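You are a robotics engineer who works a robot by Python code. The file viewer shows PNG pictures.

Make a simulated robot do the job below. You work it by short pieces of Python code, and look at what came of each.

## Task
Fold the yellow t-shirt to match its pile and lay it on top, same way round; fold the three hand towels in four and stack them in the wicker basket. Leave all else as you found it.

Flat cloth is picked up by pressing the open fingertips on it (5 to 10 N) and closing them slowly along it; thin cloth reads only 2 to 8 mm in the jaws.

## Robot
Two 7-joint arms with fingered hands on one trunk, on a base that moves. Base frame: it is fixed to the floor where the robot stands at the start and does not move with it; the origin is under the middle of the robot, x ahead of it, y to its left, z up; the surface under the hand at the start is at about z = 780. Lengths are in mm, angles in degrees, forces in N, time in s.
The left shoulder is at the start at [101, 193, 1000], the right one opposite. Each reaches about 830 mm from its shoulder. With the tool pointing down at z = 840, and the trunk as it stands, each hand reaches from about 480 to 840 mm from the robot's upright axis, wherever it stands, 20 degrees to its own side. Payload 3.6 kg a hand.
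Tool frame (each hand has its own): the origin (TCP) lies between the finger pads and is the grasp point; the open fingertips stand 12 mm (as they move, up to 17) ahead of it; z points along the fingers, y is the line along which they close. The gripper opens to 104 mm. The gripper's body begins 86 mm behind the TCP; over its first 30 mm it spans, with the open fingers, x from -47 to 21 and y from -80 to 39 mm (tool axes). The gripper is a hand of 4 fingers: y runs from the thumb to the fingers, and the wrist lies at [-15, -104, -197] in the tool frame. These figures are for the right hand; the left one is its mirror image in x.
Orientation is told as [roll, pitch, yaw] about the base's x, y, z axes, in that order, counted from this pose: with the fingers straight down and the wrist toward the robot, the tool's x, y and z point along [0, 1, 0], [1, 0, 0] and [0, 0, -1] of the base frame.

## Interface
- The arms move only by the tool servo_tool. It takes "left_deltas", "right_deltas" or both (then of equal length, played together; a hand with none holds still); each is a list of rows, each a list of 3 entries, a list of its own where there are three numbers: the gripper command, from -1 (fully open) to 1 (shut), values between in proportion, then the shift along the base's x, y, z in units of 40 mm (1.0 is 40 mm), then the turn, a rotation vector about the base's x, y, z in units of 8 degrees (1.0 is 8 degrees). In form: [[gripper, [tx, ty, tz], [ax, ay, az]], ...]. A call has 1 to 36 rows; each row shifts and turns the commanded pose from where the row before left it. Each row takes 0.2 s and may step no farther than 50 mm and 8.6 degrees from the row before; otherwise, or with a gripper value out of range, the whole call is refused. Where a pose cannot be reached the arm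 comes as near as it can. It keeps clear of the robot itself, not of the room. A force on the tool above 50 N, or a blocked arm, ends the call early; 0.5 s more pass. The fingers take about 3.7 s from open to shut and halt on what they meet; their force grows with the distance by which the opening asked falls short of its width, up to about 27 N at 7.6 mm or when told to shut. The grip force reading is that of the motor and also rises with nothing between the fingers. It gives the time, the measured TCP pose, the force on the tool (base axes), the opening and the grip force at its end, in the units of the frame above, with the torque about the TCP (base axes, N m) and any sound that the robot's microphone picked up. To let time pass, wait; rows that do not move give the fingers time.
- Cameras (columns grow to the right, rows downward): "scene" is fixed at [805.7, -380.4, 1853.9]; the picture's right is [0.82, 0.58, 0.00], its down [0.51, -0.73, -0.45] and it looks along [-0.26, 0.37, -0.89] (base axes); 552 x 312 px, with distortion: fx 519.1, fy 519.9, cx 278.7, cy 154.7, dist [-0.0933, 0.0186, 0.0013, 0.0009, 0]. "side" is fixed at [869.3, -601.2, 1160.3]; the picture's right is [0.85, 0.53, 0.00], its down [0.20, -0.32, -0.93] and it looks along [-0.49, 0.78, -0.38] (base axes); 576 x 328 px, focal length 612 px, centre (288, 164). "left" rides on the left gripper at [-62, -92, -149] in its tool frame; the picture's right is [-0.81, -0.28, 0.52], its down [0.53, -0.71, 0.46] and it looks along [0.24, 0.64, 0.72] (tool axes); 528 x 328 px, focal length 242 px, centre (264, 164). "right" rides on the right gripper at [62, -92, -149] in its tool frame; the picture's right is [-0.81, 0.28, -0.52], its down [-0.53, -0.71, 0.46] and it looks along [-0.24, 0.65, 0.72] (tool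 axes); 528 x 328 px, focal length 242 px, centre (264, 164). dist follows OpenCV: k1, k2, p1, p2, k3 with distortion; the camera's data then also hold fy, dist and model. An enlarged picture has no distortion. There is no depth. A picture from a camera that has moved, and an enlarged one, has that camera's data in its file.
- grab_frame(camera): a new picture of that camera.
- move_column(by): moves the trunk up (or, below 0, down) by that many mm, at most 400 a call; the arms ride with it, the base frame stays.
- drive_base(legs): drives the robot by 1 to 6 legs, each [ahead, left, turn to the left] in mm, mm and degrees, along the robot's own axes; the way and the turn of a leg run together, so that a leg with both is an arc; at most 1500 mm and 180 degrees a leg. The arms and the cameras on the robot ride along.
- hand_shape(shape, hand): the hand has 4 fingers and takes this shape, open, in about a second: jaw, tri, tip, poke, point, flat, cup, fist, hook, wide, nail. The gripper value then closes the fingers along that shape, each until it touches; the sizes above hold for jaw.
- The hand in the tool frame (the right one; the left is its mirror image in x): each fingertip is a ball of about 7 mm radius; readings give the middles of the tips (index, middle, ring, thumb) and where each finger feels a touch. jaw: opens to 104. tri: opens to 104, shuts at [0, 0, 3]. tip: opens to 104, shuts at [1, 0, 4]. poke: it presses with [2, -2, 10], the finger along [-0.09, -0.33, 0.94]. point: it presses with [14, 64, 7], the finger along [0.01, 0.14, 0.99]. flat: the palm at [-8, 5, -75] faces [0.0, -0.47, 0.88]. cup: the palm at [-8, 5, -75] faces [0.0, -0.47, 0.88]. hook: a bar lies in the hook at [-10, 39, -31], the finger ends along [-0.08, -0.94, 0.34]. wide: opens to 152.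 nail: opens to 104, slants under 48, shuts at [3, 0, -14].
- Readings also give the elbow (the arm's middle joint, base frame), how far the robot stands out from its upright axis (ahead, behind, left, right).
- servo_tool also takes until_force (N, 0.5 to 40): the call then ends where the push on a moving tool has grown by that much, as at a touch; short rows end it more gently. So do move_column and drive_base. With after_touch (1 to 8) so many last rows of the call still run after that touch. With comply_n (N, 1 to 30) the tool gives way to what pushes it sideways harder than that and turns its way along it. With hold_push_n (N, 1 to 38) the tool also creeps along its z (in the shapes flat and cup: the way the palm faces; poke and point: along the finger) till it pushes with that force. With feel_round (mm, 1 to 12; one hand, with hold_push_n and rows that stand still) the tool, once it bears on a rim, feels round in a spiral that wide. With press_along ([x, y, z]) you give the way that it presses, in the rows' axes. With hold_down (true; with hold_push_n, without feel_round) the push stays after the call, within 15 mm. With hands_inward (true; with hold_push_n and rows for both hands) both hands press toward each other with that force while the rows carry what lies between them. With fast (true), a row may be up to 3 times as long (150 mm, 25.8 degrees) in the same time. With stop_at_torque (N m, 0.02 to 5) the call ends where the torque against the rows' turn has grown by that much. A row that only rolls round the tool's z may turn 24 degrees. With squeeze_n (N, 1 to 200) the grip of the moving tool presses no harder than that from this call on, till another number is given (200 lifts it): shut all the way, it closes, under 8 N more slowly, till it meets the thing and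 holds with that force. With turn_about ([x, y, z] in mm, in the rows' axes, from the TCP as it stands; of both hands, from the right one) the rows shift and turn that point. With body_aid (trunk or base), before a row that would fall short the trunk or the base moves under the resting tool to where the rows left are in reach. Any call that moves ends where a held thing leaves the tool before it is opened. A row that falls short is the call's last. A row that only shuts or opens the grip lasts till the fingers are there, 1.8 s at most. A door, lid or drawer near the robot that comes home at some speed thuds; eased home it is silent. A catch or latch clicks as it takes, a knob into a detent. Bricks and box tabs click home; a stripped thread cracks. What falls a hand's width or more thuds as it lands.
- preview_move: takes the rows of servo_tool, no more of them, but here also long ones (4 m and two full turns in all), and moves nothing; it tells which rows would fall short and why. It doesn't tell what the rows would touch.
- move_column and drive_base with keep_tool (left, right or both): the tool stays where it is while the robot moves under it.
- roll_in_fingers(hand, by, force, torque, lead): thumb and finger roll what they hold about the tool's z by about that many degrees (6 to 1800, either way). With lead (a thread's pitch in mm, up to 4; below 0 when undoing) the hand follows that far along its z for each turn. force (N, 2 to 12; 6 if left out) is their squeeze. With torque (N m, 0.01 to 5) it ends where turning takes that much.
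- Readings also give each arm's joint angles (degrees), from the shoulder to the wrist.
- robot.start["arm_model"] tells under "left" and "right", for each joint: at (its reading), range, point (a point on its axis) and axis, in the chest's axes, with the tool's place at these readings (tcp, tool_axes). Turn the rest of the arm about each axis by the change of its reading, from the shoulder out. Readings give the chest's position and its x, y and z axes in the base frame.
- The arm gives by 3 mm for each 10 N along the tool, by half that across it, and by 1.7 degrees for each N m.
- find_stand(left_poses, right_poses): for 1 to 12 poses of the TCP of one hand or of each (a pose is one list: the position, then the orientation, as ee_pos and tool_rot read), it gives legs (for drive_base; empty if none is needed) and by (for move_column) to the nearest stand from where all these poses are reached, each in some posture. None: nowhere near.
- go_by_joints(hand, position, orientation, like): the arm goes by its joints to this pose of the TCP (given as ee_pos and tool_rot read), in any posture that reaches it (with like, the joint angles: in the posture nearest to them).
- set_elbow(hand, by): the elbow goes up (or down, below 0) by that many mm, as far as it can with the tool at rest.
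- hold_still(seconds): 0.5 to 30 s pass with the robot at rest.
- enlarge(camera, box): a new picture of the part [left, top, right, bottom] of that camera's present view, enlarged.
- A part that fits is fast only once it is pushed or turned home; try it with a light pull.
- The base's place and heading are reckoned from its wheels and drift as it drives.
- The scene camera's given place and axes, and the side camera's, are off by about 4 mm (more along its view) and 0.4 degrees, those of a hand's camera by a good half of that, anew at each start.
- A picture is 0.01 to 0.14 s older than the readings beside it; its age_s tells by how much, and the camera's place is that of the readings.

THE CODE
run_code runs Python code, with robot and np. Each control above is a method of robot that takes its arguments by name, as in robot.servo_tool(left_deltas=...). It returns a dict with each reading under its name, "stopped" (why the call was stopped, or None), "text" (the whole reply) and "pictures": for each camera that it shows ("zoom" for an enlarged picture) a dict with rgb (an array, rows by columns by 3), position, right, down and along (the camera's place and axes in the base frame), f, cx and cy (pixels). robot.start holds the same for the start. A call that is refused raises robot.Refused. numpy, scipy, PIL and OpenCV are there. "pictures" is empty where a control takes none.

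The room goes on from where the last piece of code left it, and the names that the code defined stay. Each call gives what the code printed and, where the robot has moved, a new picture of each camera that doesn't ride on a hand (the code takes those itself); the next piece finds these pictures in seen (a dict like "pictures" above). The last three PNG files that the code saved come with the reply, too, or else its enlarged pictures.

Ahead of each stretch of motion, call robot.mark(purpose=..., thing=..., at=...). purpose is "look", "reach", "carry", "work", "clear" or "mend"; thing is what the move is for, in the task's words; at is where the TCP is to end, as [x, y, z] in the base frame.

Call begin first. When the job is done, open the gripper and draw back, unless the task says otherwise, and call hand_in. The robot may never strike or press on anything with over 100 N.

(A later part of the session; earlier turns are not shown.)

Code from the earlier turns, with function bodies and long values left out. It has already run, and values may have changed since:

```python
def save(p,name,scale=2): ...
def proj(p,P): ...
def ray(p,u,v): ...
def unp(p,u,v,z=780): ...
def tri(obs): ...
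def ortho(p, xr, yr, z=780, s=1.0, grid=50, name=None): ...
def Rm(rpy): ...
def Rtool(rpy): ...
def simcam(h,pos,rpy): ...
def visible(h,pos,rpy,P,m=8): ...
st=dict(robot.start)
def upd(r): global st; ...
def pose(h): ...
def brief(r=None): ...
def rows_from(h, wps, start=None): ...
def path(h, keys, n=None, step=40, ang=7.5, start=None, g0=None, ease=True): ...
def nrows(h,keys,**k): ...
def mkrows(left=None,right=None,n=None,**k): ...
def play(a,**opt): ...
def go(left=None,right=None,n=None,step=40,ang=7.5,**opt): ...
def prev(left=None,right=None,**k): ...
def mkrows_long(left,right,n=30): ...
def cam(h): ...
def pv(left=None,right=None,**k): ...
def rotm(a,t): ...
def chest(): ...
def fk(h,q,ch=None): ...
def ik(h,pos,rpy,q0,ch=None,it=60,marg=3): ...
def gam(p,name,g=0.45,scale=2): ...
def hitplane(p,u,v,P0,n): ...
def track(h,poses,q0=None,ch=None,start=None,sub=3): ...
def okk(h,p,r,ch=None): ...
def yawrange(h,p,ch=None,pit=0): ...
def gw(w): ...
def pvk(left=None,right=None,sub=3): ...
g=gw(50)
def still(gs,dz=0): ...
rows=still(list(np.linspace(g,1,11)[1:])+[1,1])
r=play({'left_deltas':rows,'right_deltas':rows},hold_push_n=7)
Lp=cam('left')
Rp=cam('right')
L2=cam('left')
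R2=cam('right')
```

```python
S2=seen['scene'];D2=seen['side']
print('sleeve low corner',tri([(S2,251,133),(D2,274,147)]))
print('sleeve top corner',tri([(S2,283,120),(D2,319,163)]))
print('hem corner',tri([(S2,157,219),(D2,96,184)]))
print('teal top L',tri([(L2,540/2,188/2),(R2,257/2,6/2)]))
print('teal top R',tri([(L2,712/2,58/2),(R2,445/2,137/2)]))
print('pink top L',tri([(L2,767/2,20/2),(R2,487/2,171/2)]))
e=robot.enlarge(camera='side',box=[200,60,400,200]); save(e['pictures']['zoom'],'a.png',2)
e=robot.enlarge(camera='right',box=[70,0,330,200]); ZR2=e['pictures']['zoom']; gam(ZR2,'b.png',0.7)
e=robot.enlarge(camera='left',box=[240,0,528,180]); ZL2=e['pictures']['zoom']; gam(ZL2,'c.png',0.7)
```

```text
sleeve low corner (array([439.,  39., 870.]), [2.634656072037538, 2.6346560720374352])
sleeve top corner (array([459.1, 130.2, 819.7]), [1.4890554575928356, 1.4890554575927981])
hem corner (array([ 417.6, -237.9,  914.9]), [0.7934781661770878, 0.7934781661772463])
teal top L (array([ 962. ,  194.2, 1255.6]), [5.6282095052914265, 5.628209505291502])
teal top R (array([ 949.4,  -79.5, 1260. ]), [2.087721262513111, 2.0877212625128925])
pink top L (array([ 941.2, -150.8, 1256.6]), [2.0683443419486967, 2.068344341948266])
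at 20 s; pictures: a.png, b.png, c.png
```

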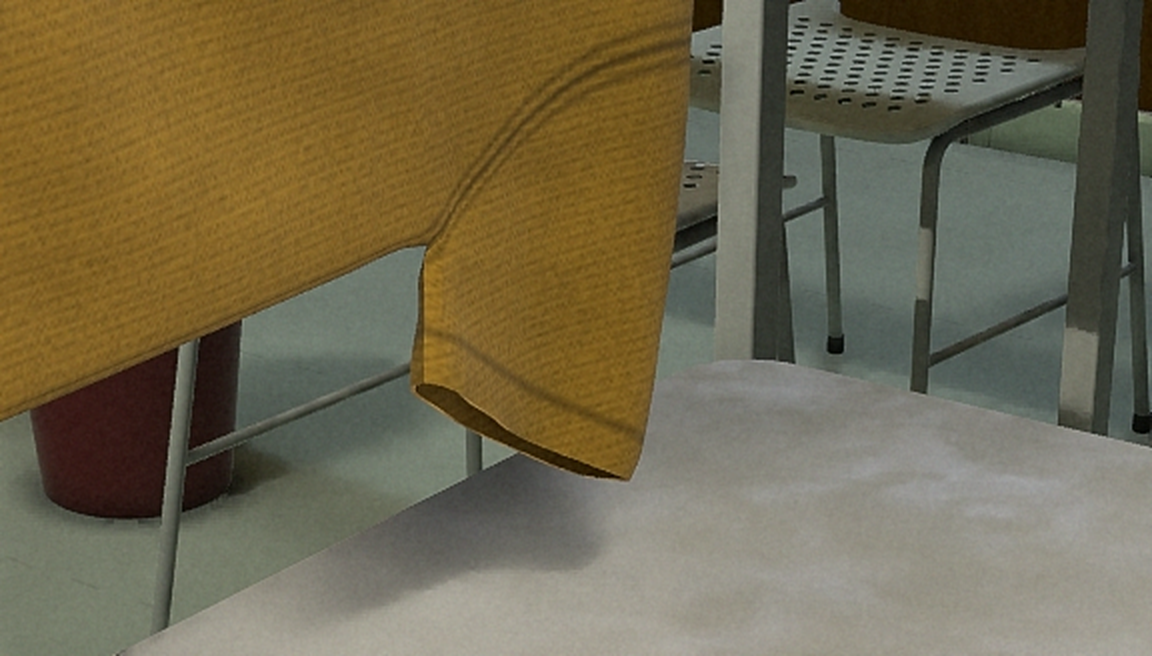

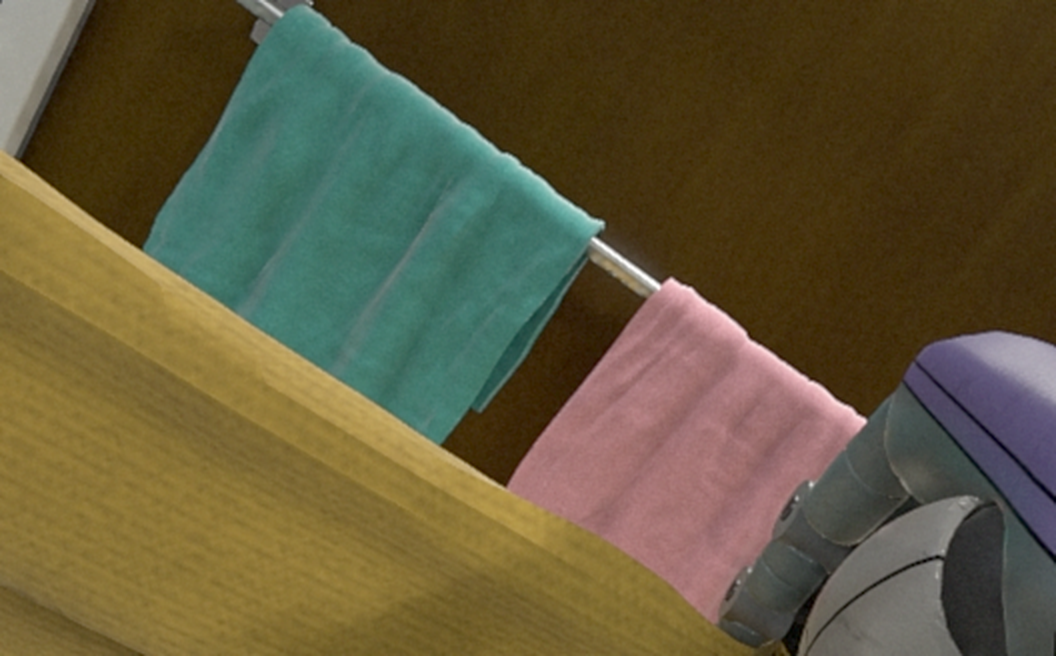

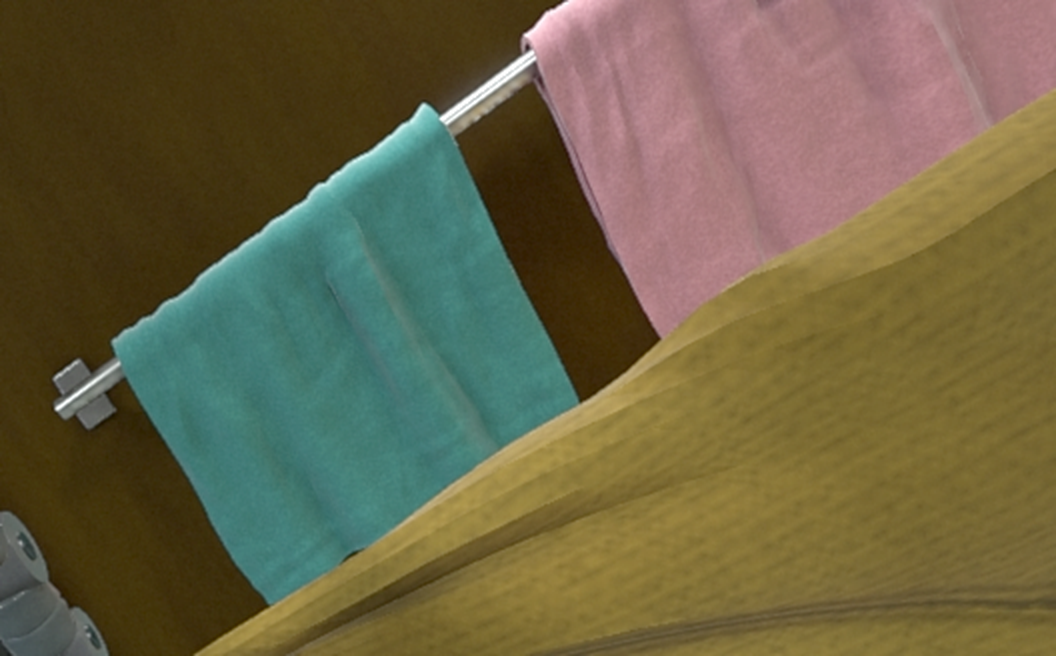

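```python
robot.mark(purpose='work',thing='yellow t-shirt',at=[795,210,800])
KL=[((388,210,1140),(0,-37,0),1),((465,210,1118),(0,-35,0),1),((510,210,1075),(0,-30,0),1)]
KR=[((p[0],-211,p[2]),r,g_) for p,r,g_ in KL]
go(left=KL,right=KR,step=20)
```

```text
t 22.3 stopped None
  left [511.5, 209.6, 1074.1] [0.0, -30.2, 0.2] F [-0.2, -1.4, -1.7] w 2.8 gf 26.7 el [248.0, 465.0, 1049.0] q [140.7, 64.9, -57.8, 132.8, 62.2, -90.4, 61.6]
  right [511.3, -211.5, 1074.0] [-0.2, -30.1, 0.2] F [-0.1, 1.3, -0.7] w 2.8 gf 26.9 el [258.0, -462.0, 1037.0] q [134.5, 63.4, -50.5, 132.7, -118.8, 93.1, -120.7]
at 22 s; pictures: scene, side
```

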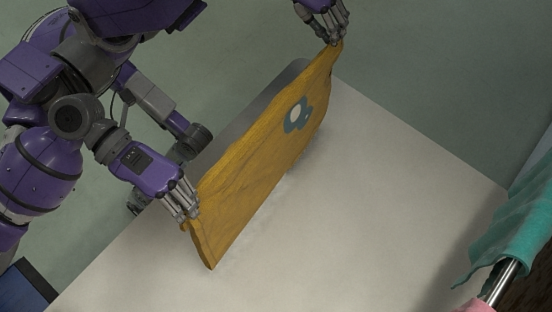

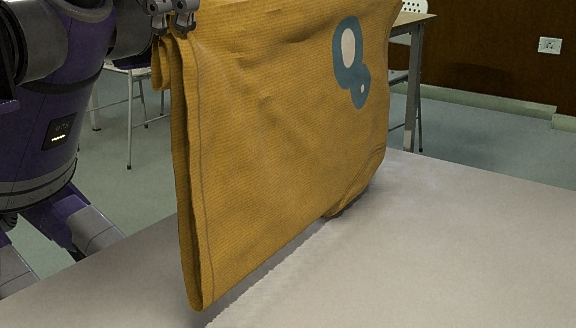

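```python
KL=[((530,210,1048),(0,-29,0),1),((575,210,1025),(0,-26,0),1),((700,210,902),(0,-16,0),1),((790,210,812),(0,-8,0),1),((805,210,803),(0,-7,0),1)]
KR=[((p[0],-211,p[2]),r,g_) for p,r,g_ in KL]
pvk(KL,KR)
go(left=KL,right=KR,step=20)
Lp=cam('left');Rp=cam('right');save(Lp,'a.png');save(Rp,'b.png')
```

```text
every row is in reach
t 29.3 stopped None
  left [804.3, 210.1, 803.7] [-0.2, -6.9, 0.0] F [-0.1, -1.3, 0.0] w 2.8 gf 26.9 el [396.0, 293.0, 970.0] q [120.4, 23.8, -72.8, 44.5, 58.9, -53.7, 23.9]
  right [804.5, -211.2, 803.8] [0.1, -7.0, -0.3] F [0.0, 1.1, -0.3] w 2.8 gf 26.8 el [396.0, -291.0, 963.0] q [118.4, 23.2, -67.4, 44.7, -125.4, 55.4, -157.0]
at 29 s; pictures: scene, side, a.png, b.png
```

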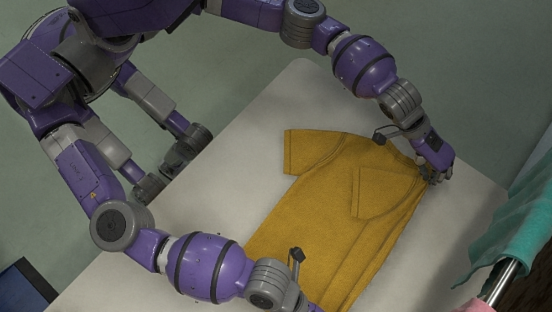

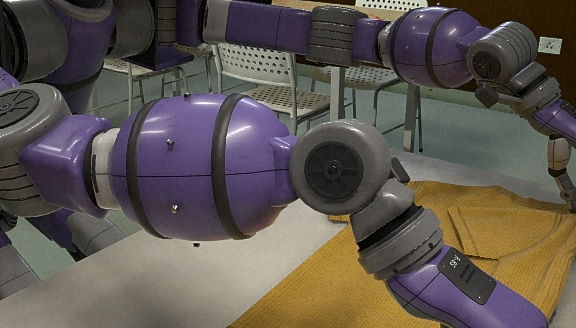

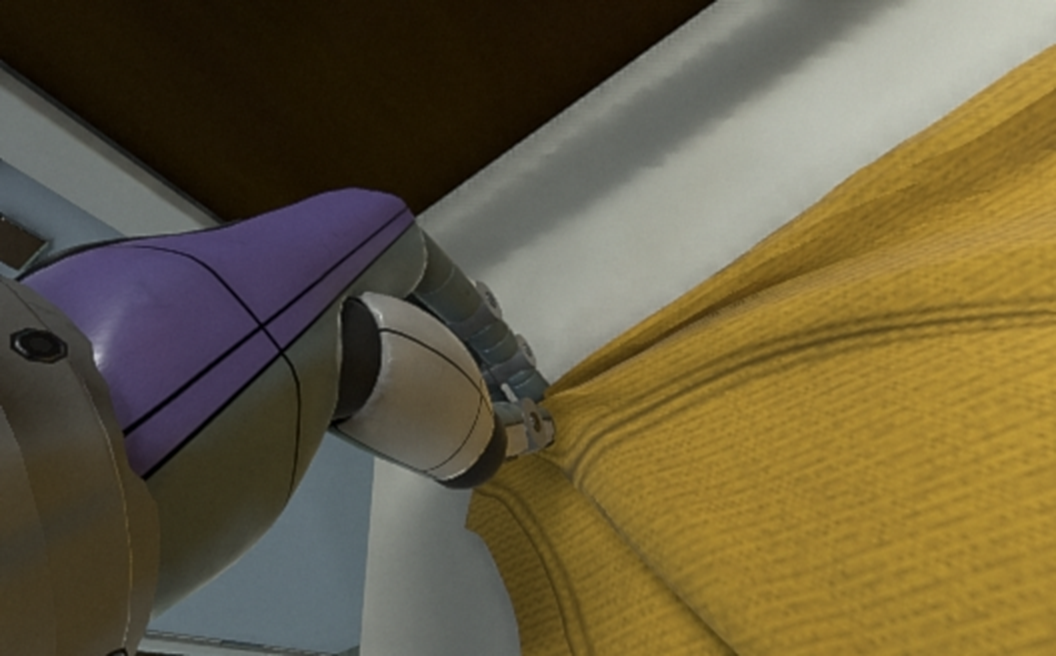

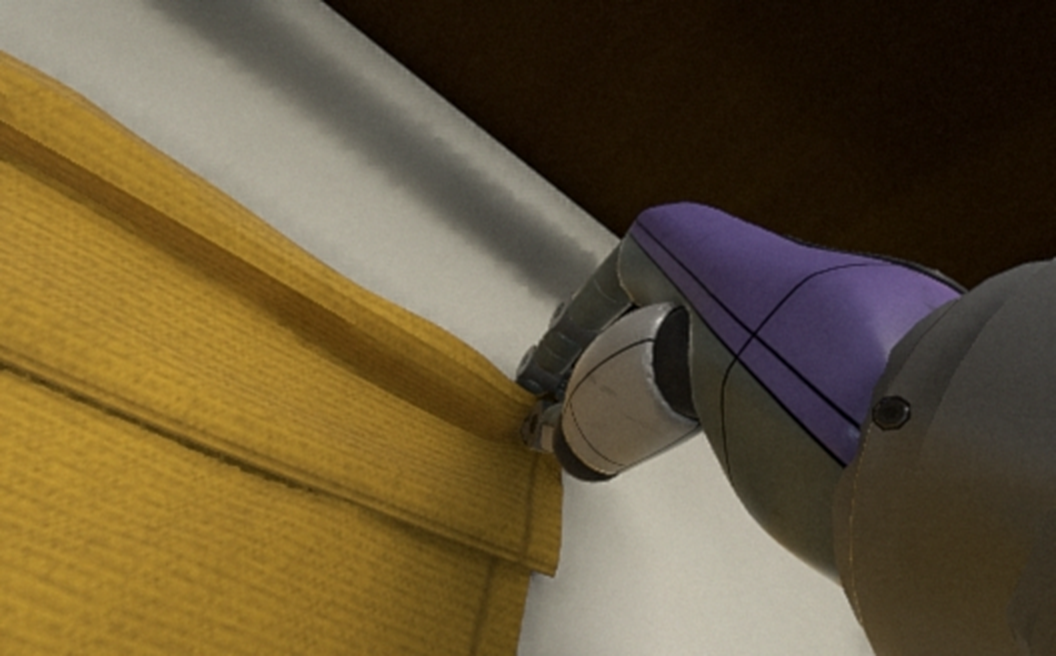

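```python
robot.mark(purpose='clear',thing='yellow t-shirt',at=[640,190,920])
g2=gw(36)
rows=still([gw(14),gw(24),g2],1.5)
play({'left_deltas':rows,'right_deltas':rows})
go(left=[((798,210,845),(0,-7,0),g2),((600,180,930),(0,0,-15),g2)],right=[((798,-211,845),(0,-7,0),g2),((580,-230,930),(0,0,0),g2)])
L3=cam('left');R3=cam('right');S3=cam('scene')
a=ortho(L3,(380,920),(-320,320),z=786,s=1.5,name='a.png');b=ortho(R3,(380,920),(-320,320),z=786,s=1.5,name='b.png');c=ortho(S3,(380,920),(-320,320),z=786,s=1.5,name='c.png')
```

```text
t 32.9 stopped None
  left [599.7, 180.3, 929.2] [0.1, 0.1, -15.2] F [0.3, 0.0, 0.0] w 34.3 gf 0.0 el [320.0, 417.0, 1015.0] q [128.9, 50.6, -67.8, 102.4, 73.9, -82.2, 35.0]
  right [580.1, -229.9, 929.0] [-0.2, 0.0, 0.2] F [0.2, 0.2, -0.4] w 33.5 gf 0.2 el [298.0, -436.0, 1001.0] q [124.1, 55.9, -61.1, 108.6, -112.5, 90.9, -133.4]
at 33 s; pictures: scene, side, a.png, b.png, c.png
```

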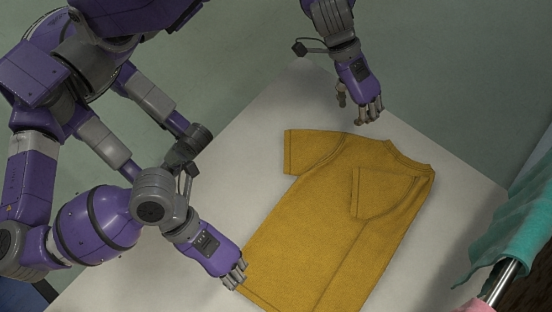

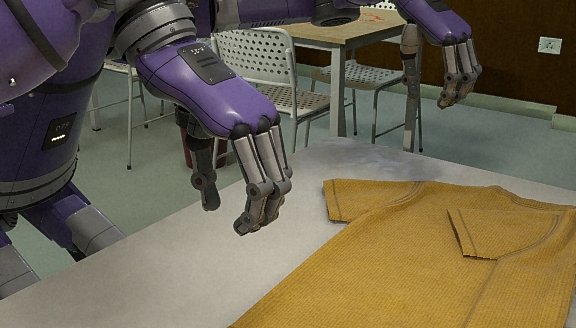

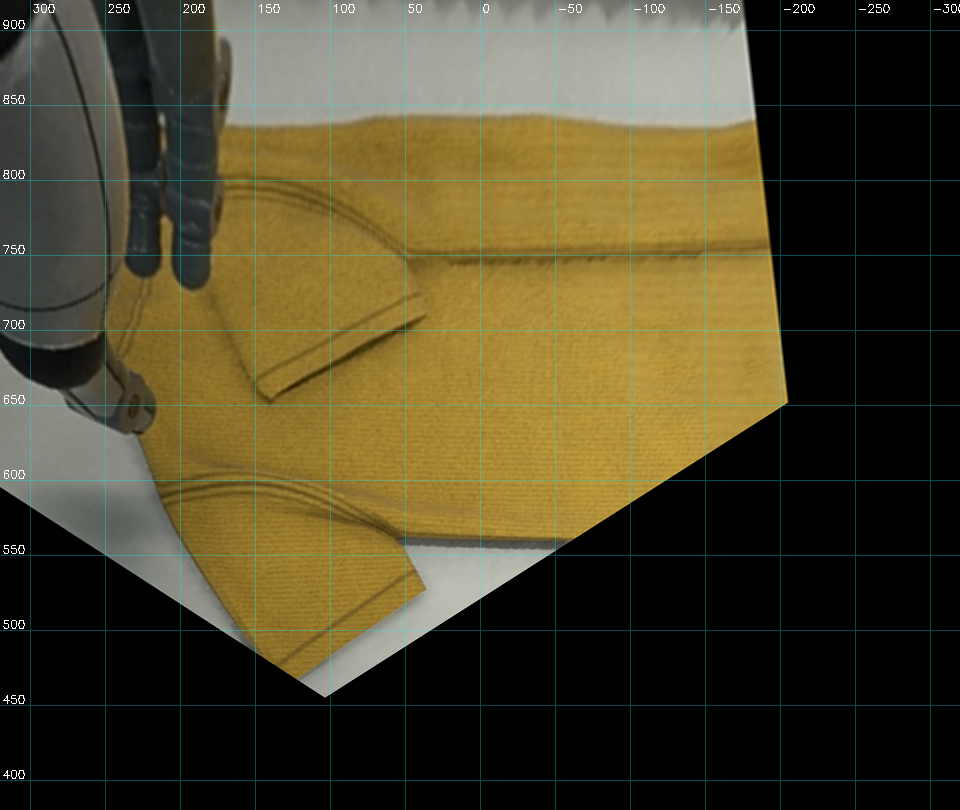

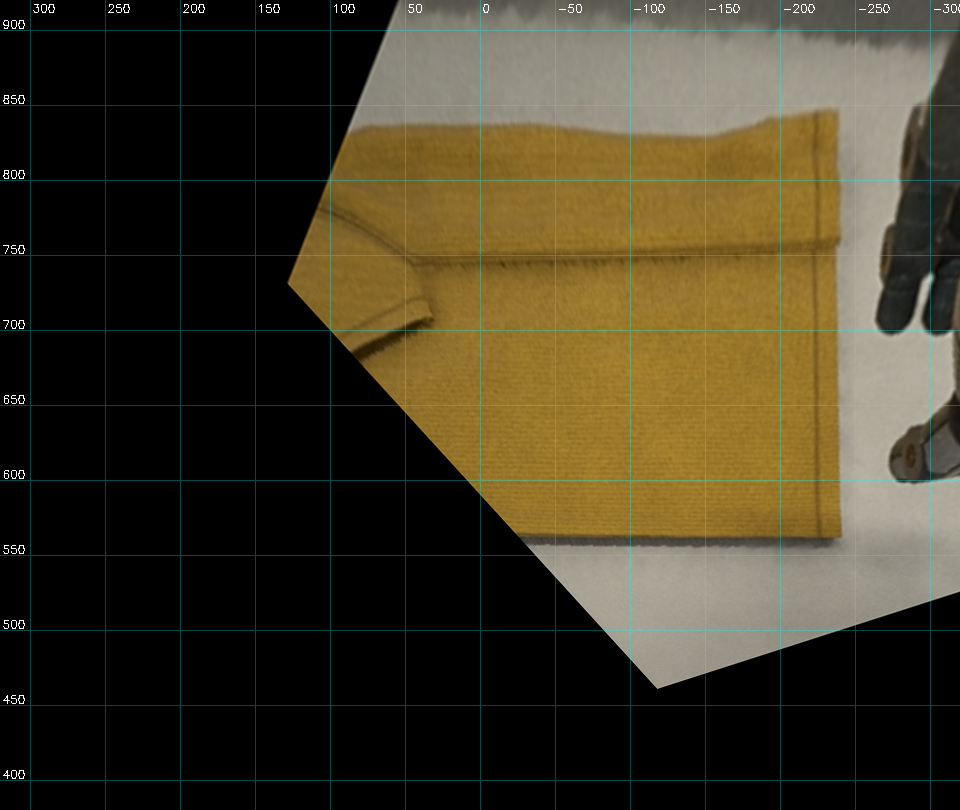

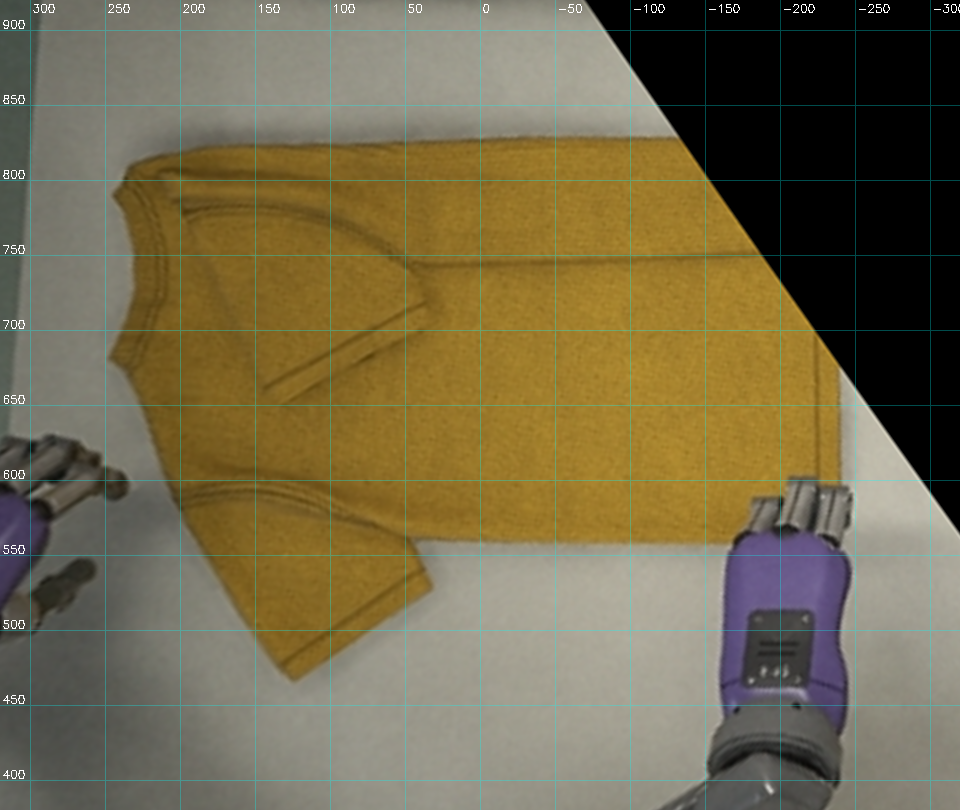

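```python
def ydir(yaw): return np.array([np.cos(np.radians(yaw)),np.sin(np.radians(yaw)),0])
def pinch(hands,w,push=6,keep=None,dz=-6,n=7):
    # press, then close; keep[h]=+1 keeps the fingers still, -1 keeps the thumb still
    g_=gw(w);a={}
    for h in hands:
        k=(keep or {}).get(h,0);d=Rtool(pose(h)[1])[:,1].copy();d[2]=0
        sh=d*k*(w-4)/2/n/40
        a[h+'_deltas']=still([g_]*1,dz)+still([g_]*5)+[[float(x),[float(v) for v in sh],[0,0,0]] for x in np.linspace(g_,gw(4),n+1)[1:]]+still([1,1,1])
    r=play(a,hold_push_n=push);brief()
    for h in hands:print(h,st[h+'_fingertips'])
    return r
g3=gw(27)
pvk([((487,111,806),(0,0,34),g3),((496,117,793),(0,0,34),1),((620,122,895),(0,5,0),1),((740,129,808),(0,10,-34),1)],
    [((571,-217,806),(0,0,0),g3),((582,-217,793),(0,0,0),1),((620,-217,835),(0,10,0),1),((656,-217,803),(0,20,0),1)])
robot.mark(purpose='reach',thing='yellow t-shirt',at=[487,111,793])
go(left=[((495,116,845),(0,0,28),g3),((487,111,804),(0,0,34),g3)],right=[((572,-218,845),(0,0,0),g3),((571,-217,804),(0,0,0),g3)])
Lp=cam('left');Rp=cam('right');save(Lp,'a.png');save(Rp,'b.png')
```

```text
every row is in reach
t 35.0 stopped None
  left [487.1, 110.6, 804.5] [0.0, 0.0, 34.4] F [0.0, -0.1, 0.4] w 27.3 gf 0.1 el [370.0, 351.0, 1028.0] q [134.8, 35.7, -96.8, 127.5, 62.2, -105.8, 122.9]
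  right [570.2, -216.7, 804.3] [0.2, 0.3, 0.2] F [0.1, -0.1, -0.3] w 25.3 gf 0.1 el [278.0, -447.0, 953.0] q [109.5, 59.2, -66.9, 116.0, -124.9, 78.4, -125.4]
at 35 s; pictures: scene, side, a.png, b.png
```

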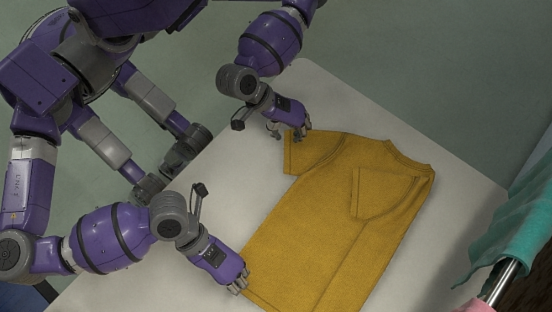

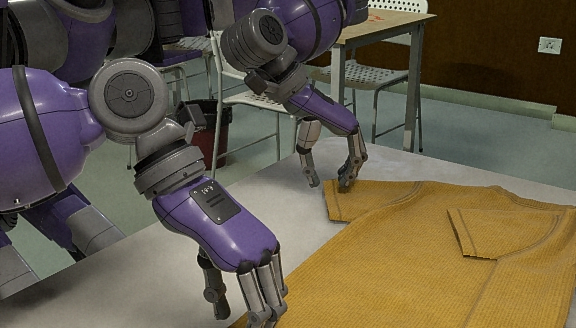

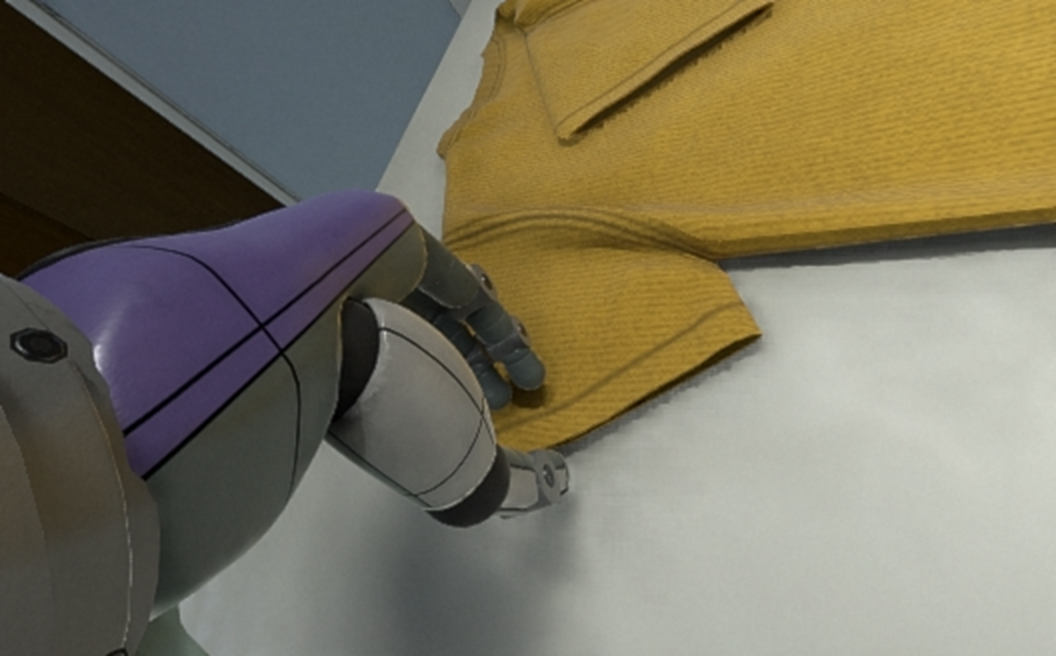

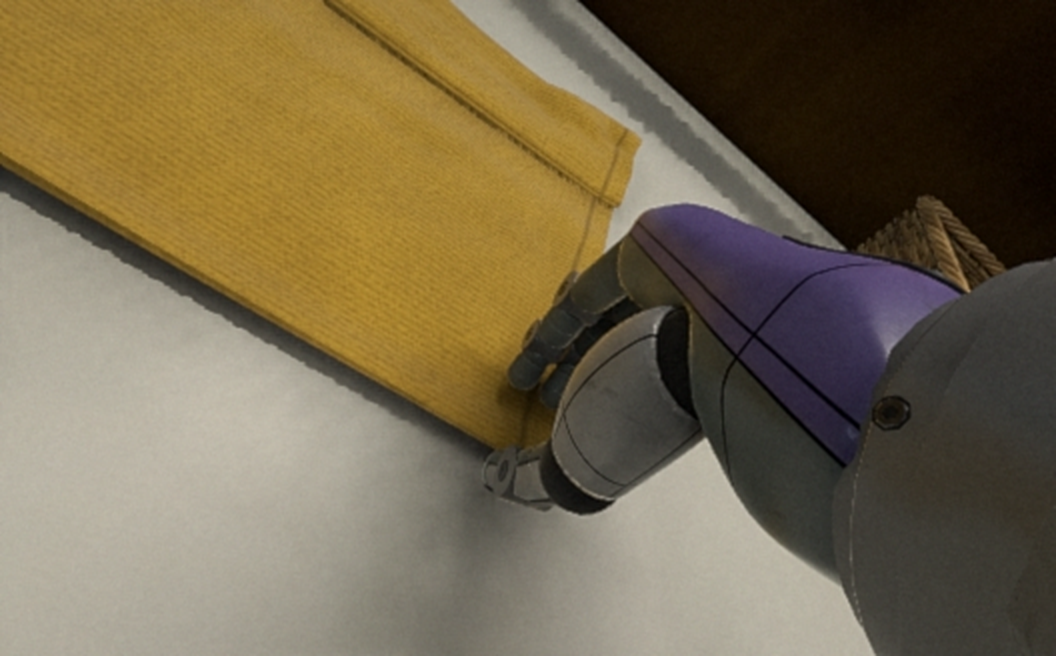

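```python
pinch(['left','right'],27,push=6,keep={'left':1,'right':1},dz=-5)
Lp=cam('left');Rp=cam('right');save(Lp,'a.png');save(Rp,'b.png')
```

```text
t 38.7 stopped None
  left [496.7, 116.3, 792.5] [-0.2, -0.3, 34.3] F [0.3, -0.7, 7.4] w 6.7 gf 27.0 el [368.0, 356.0, 1020.0] q [133.1, 36.7, -97.7, 126.1, 59.1, -104.1, 121.3]
  right [581.7, -215.9, 792.0] [0.3, 0.0, 0.3] F [-0.5, 0.2, 5.7] w 5.0 gf 26.8 el [283.0, -442.0, 946.0] q [108.2, 57.8, -67.5, 113.3, -126.7, 76.3, -126.1]
left [[-1.2, 12.8, 3.0], [10.7, 7.4, 1.2], [27.9, 4.8, 0.2], [-1.0, 0.6, 0.0]]
right [[2.1, 7.9, 3.2], [-11.5, 6.8, 2.9], [-26.9, 3.7, -0.3], [-0.7, 3.1, -1.7]]
at 39 s; pictures: scene, side, a.png, b.png
```

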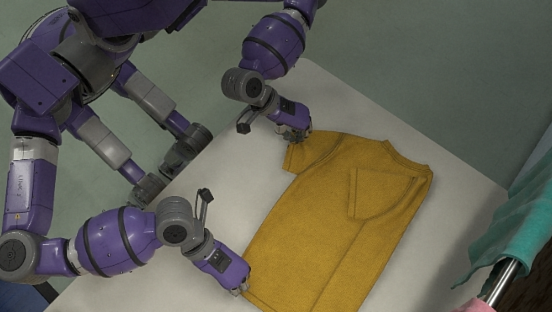

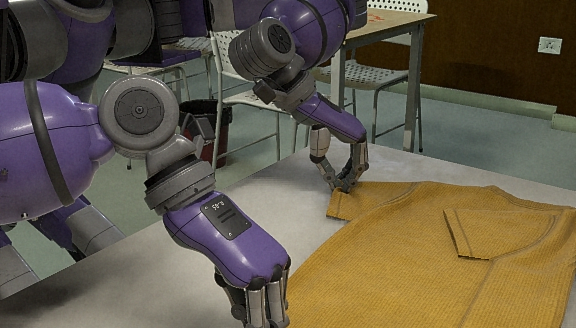

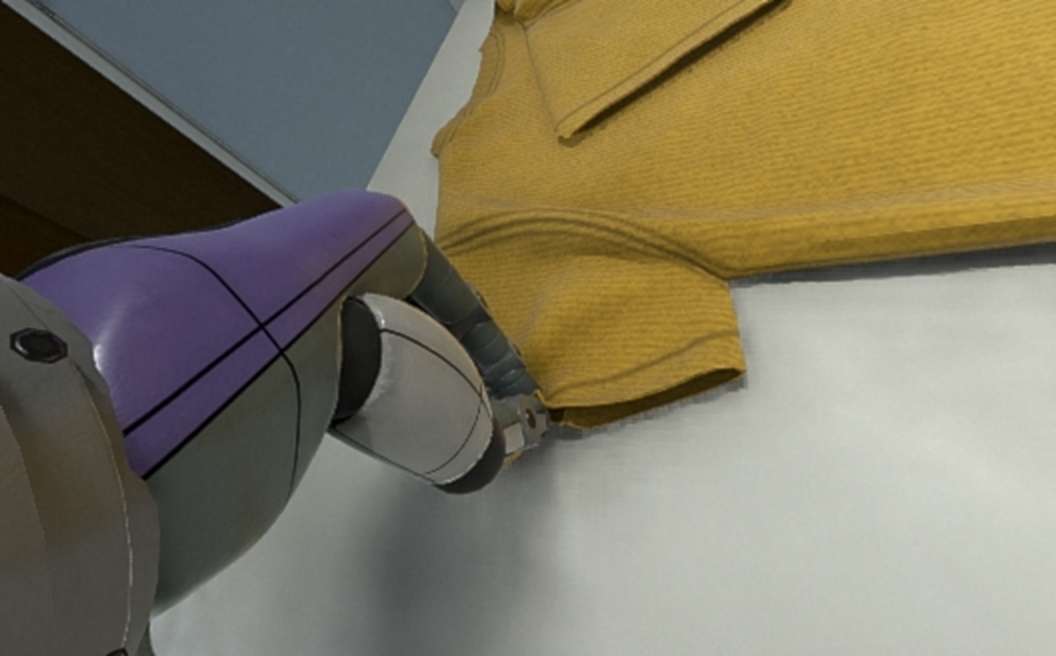

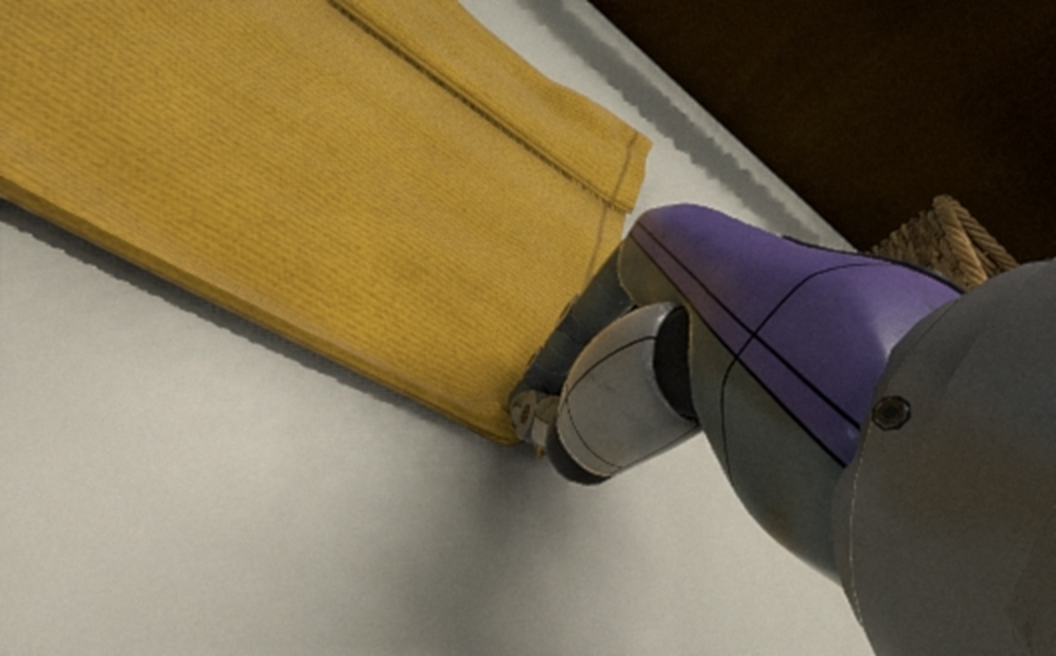

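```python
robot.mark(purpose='work',thing='yellow t-shirt',at=[735,129,808])
go(left=[((502,117,815),(0,0,32),1),((530,119,855),(0,0,22),1)],right=[((583,-216,805),(0,0,0),1),((590,-216,820),(0,3,0),1)],step=14)
Lp=cam('left');Rp=cam('right');save(Lp,'a.png');save(Rp,'b.png')
```

```text
t 40.4 stopped None
  left [530.4, 120.0, 852.0] [0.2, 0.3, 21.9] F [0.0, -0.3, 0.0] w 6.5 gf 26.9 el [352.0, 374.0, 1049.0] q [139.5, 40.6, -93.2, 121.3, 63.7, -96.8, 100.2]
  right [590.1, -216.3, 816.8] [0.0, 3.0, -0.3] F [0.0, -0.1, -0.2] w 4.0 gf 26.4 el [298.0, -433.0, 956.0] q [112.3, 54.9, -66.2, 108.8, -121.4, 81.4, -129.3]
at 41 s; pictures: scene, side, a.png, b.png
```

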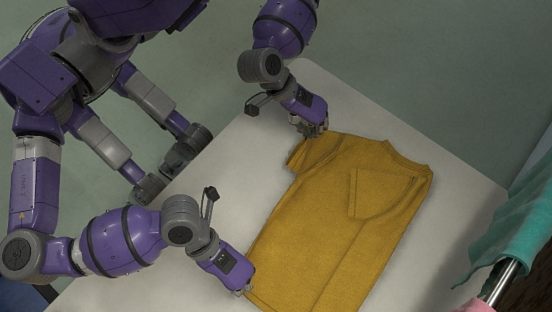

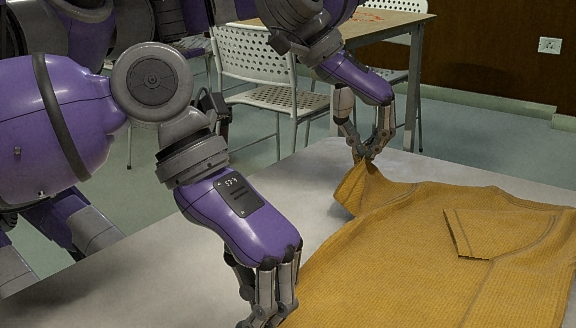

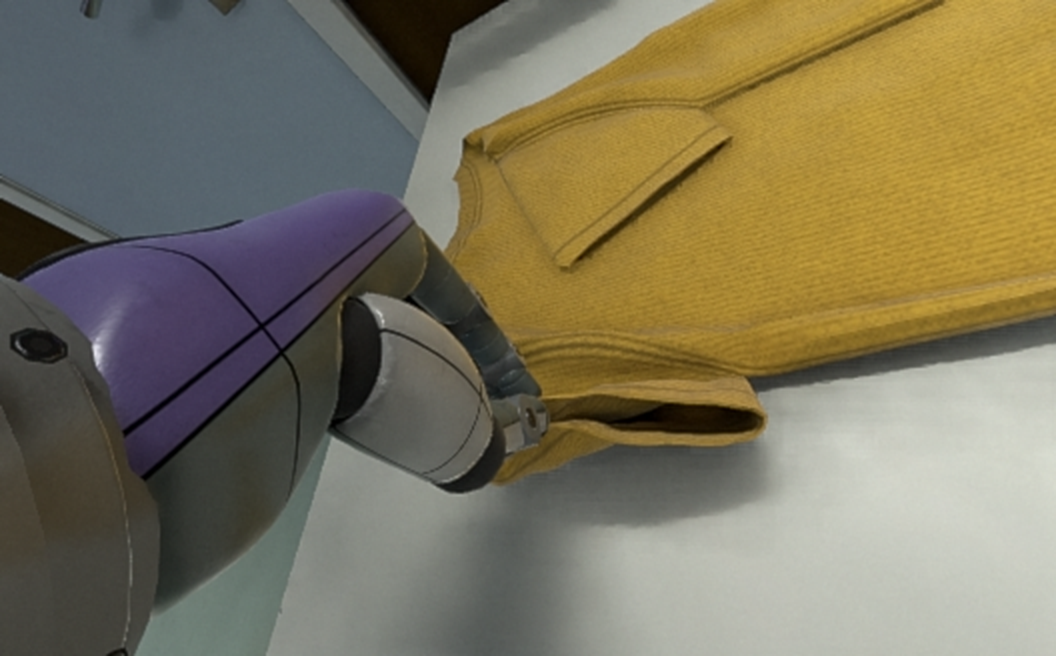

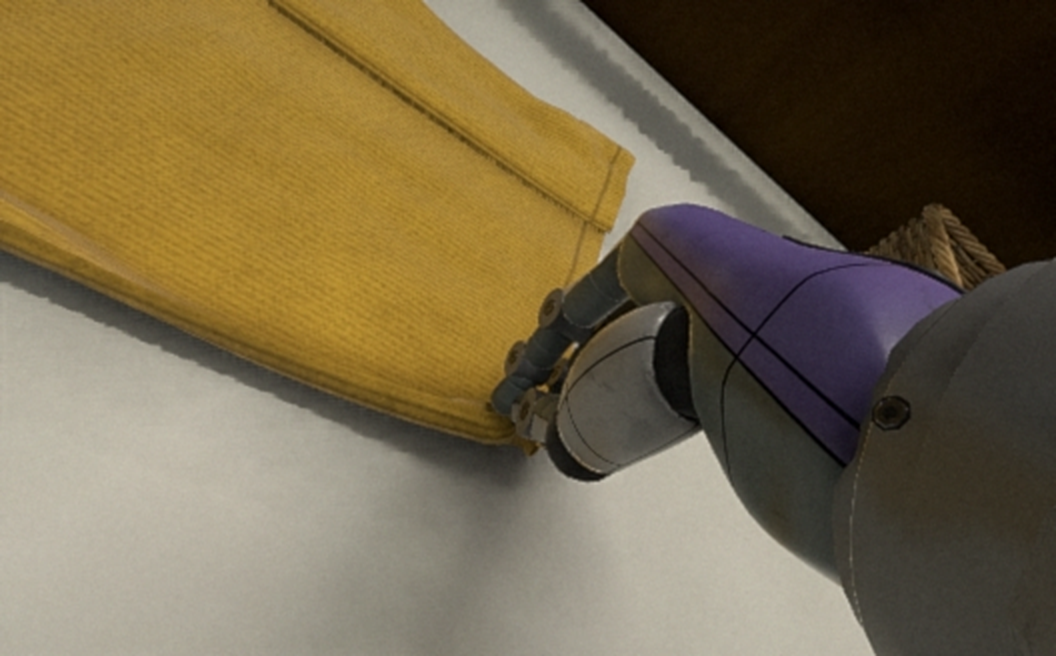

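```python
e=robot.enlarge(camera='side',box=[190,240,350,328]); save(e['pictures']['zoom'],'a.png',2)
e=robot.enlarge(camera='right',box=[200,170,320,250]); gam(e['pictures']['zoom'],'b.png',0.7)
ortho(seen['scene'],(380,920),(-320,320),z=786,s=1.5,name='c.png')
print(unp(Rp,633/2,157/2,792),unp(Rp,605/2,231/2,790))
```

```text
[ 836.  -238.8  792. ] [ 747.8 -236.6  790. ]
at 41 s; pictures: a.png, b.png, c.png
```

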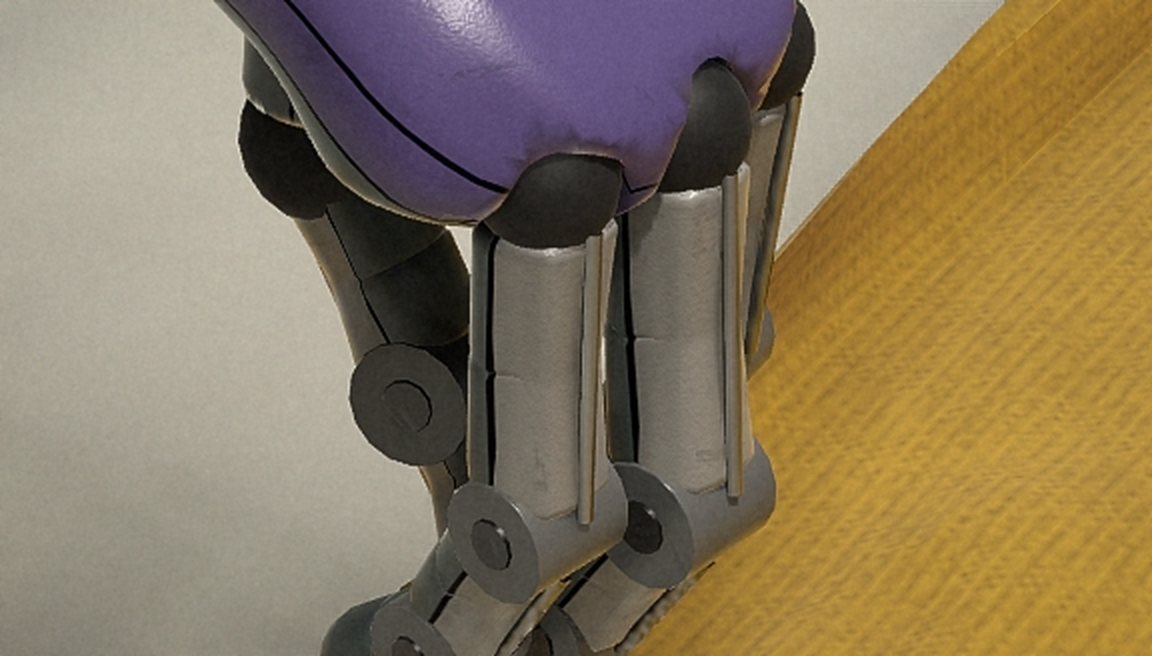

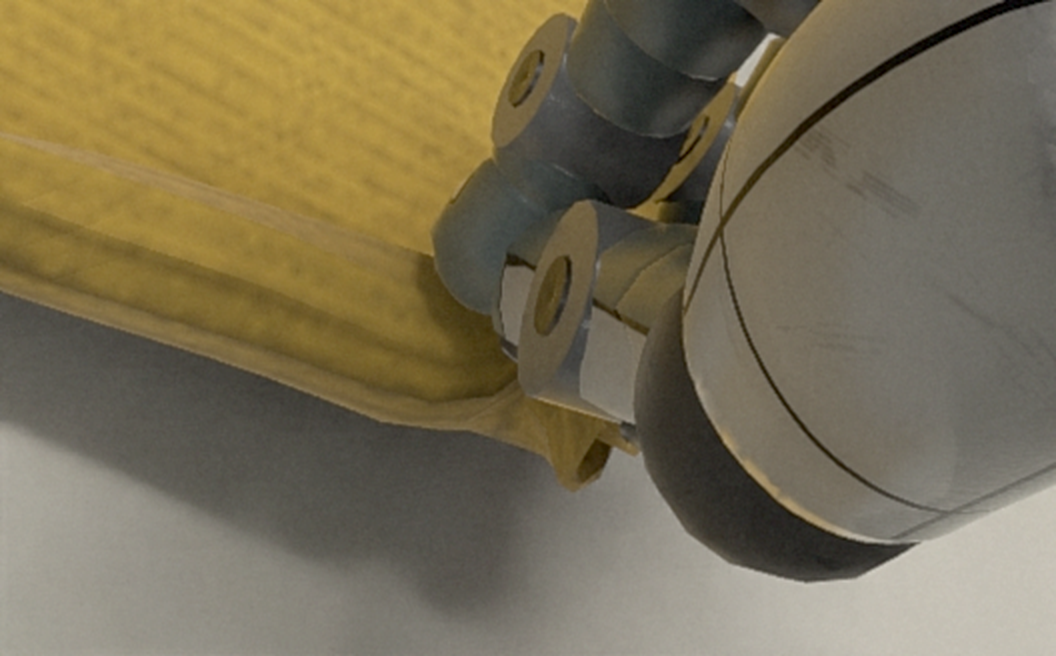

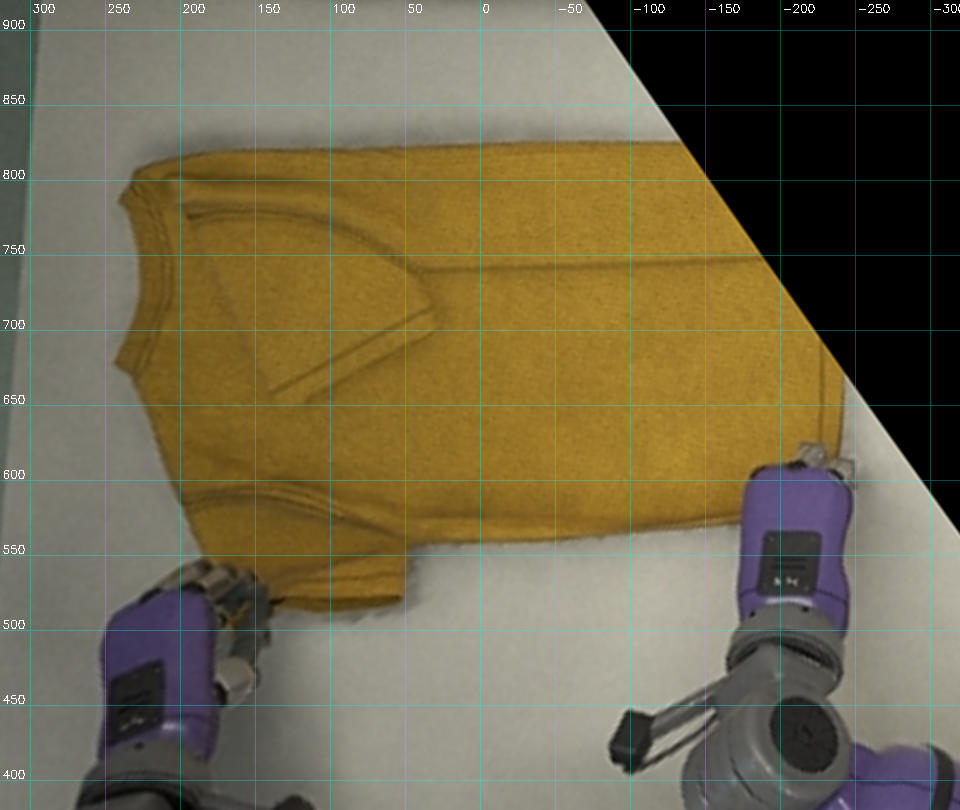

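```python
go(left=[((575,121,888),(0,3,10),1),((635,123,895),(0,6,-5),1),((700,126,862),(0,8,-22),1),((738,127,812),(0,10,-34),1)],
   right=[((603,-216,833),(0,7,0),1),((625,-216,838),(0,12,0),1),((648,-216,826),(0,18,0),1),((660,-216,808),(0,22,0),1)],step=17)
Lp=cam('left');Rp=cam('right');save(Lp,'a.png');save(Rp,'b.png')
ortho(cam('scene'),(380,920),(-320,320),z=790,s=1.5,name='c.png')
```

```text
t 45.1 stopped None
  left [737.7, 126.5, 811.8] [-0.1, 10.1, -33.9] F [0.4, -0.3, 0.2] w 6.3 gf 26.7 el [410.0, 247.0, 1005.0] q [127.8, 15.3, -82.0, 35.3, 90.4, -68.5, -15.2]
  right [659.7, -216.8, 808.1] [0.0, 21.9, 0.2] F [-0.2, -0.1, -0.2] w 0.0 gf 27.1 el [375.0, -343.0, 974.0] q [120.1, 33.6, -68.6, 65.0, -110.5, 89.1, -152.2]
at 46 s; pictures: scene, side, a.png, b.png, c.png
```

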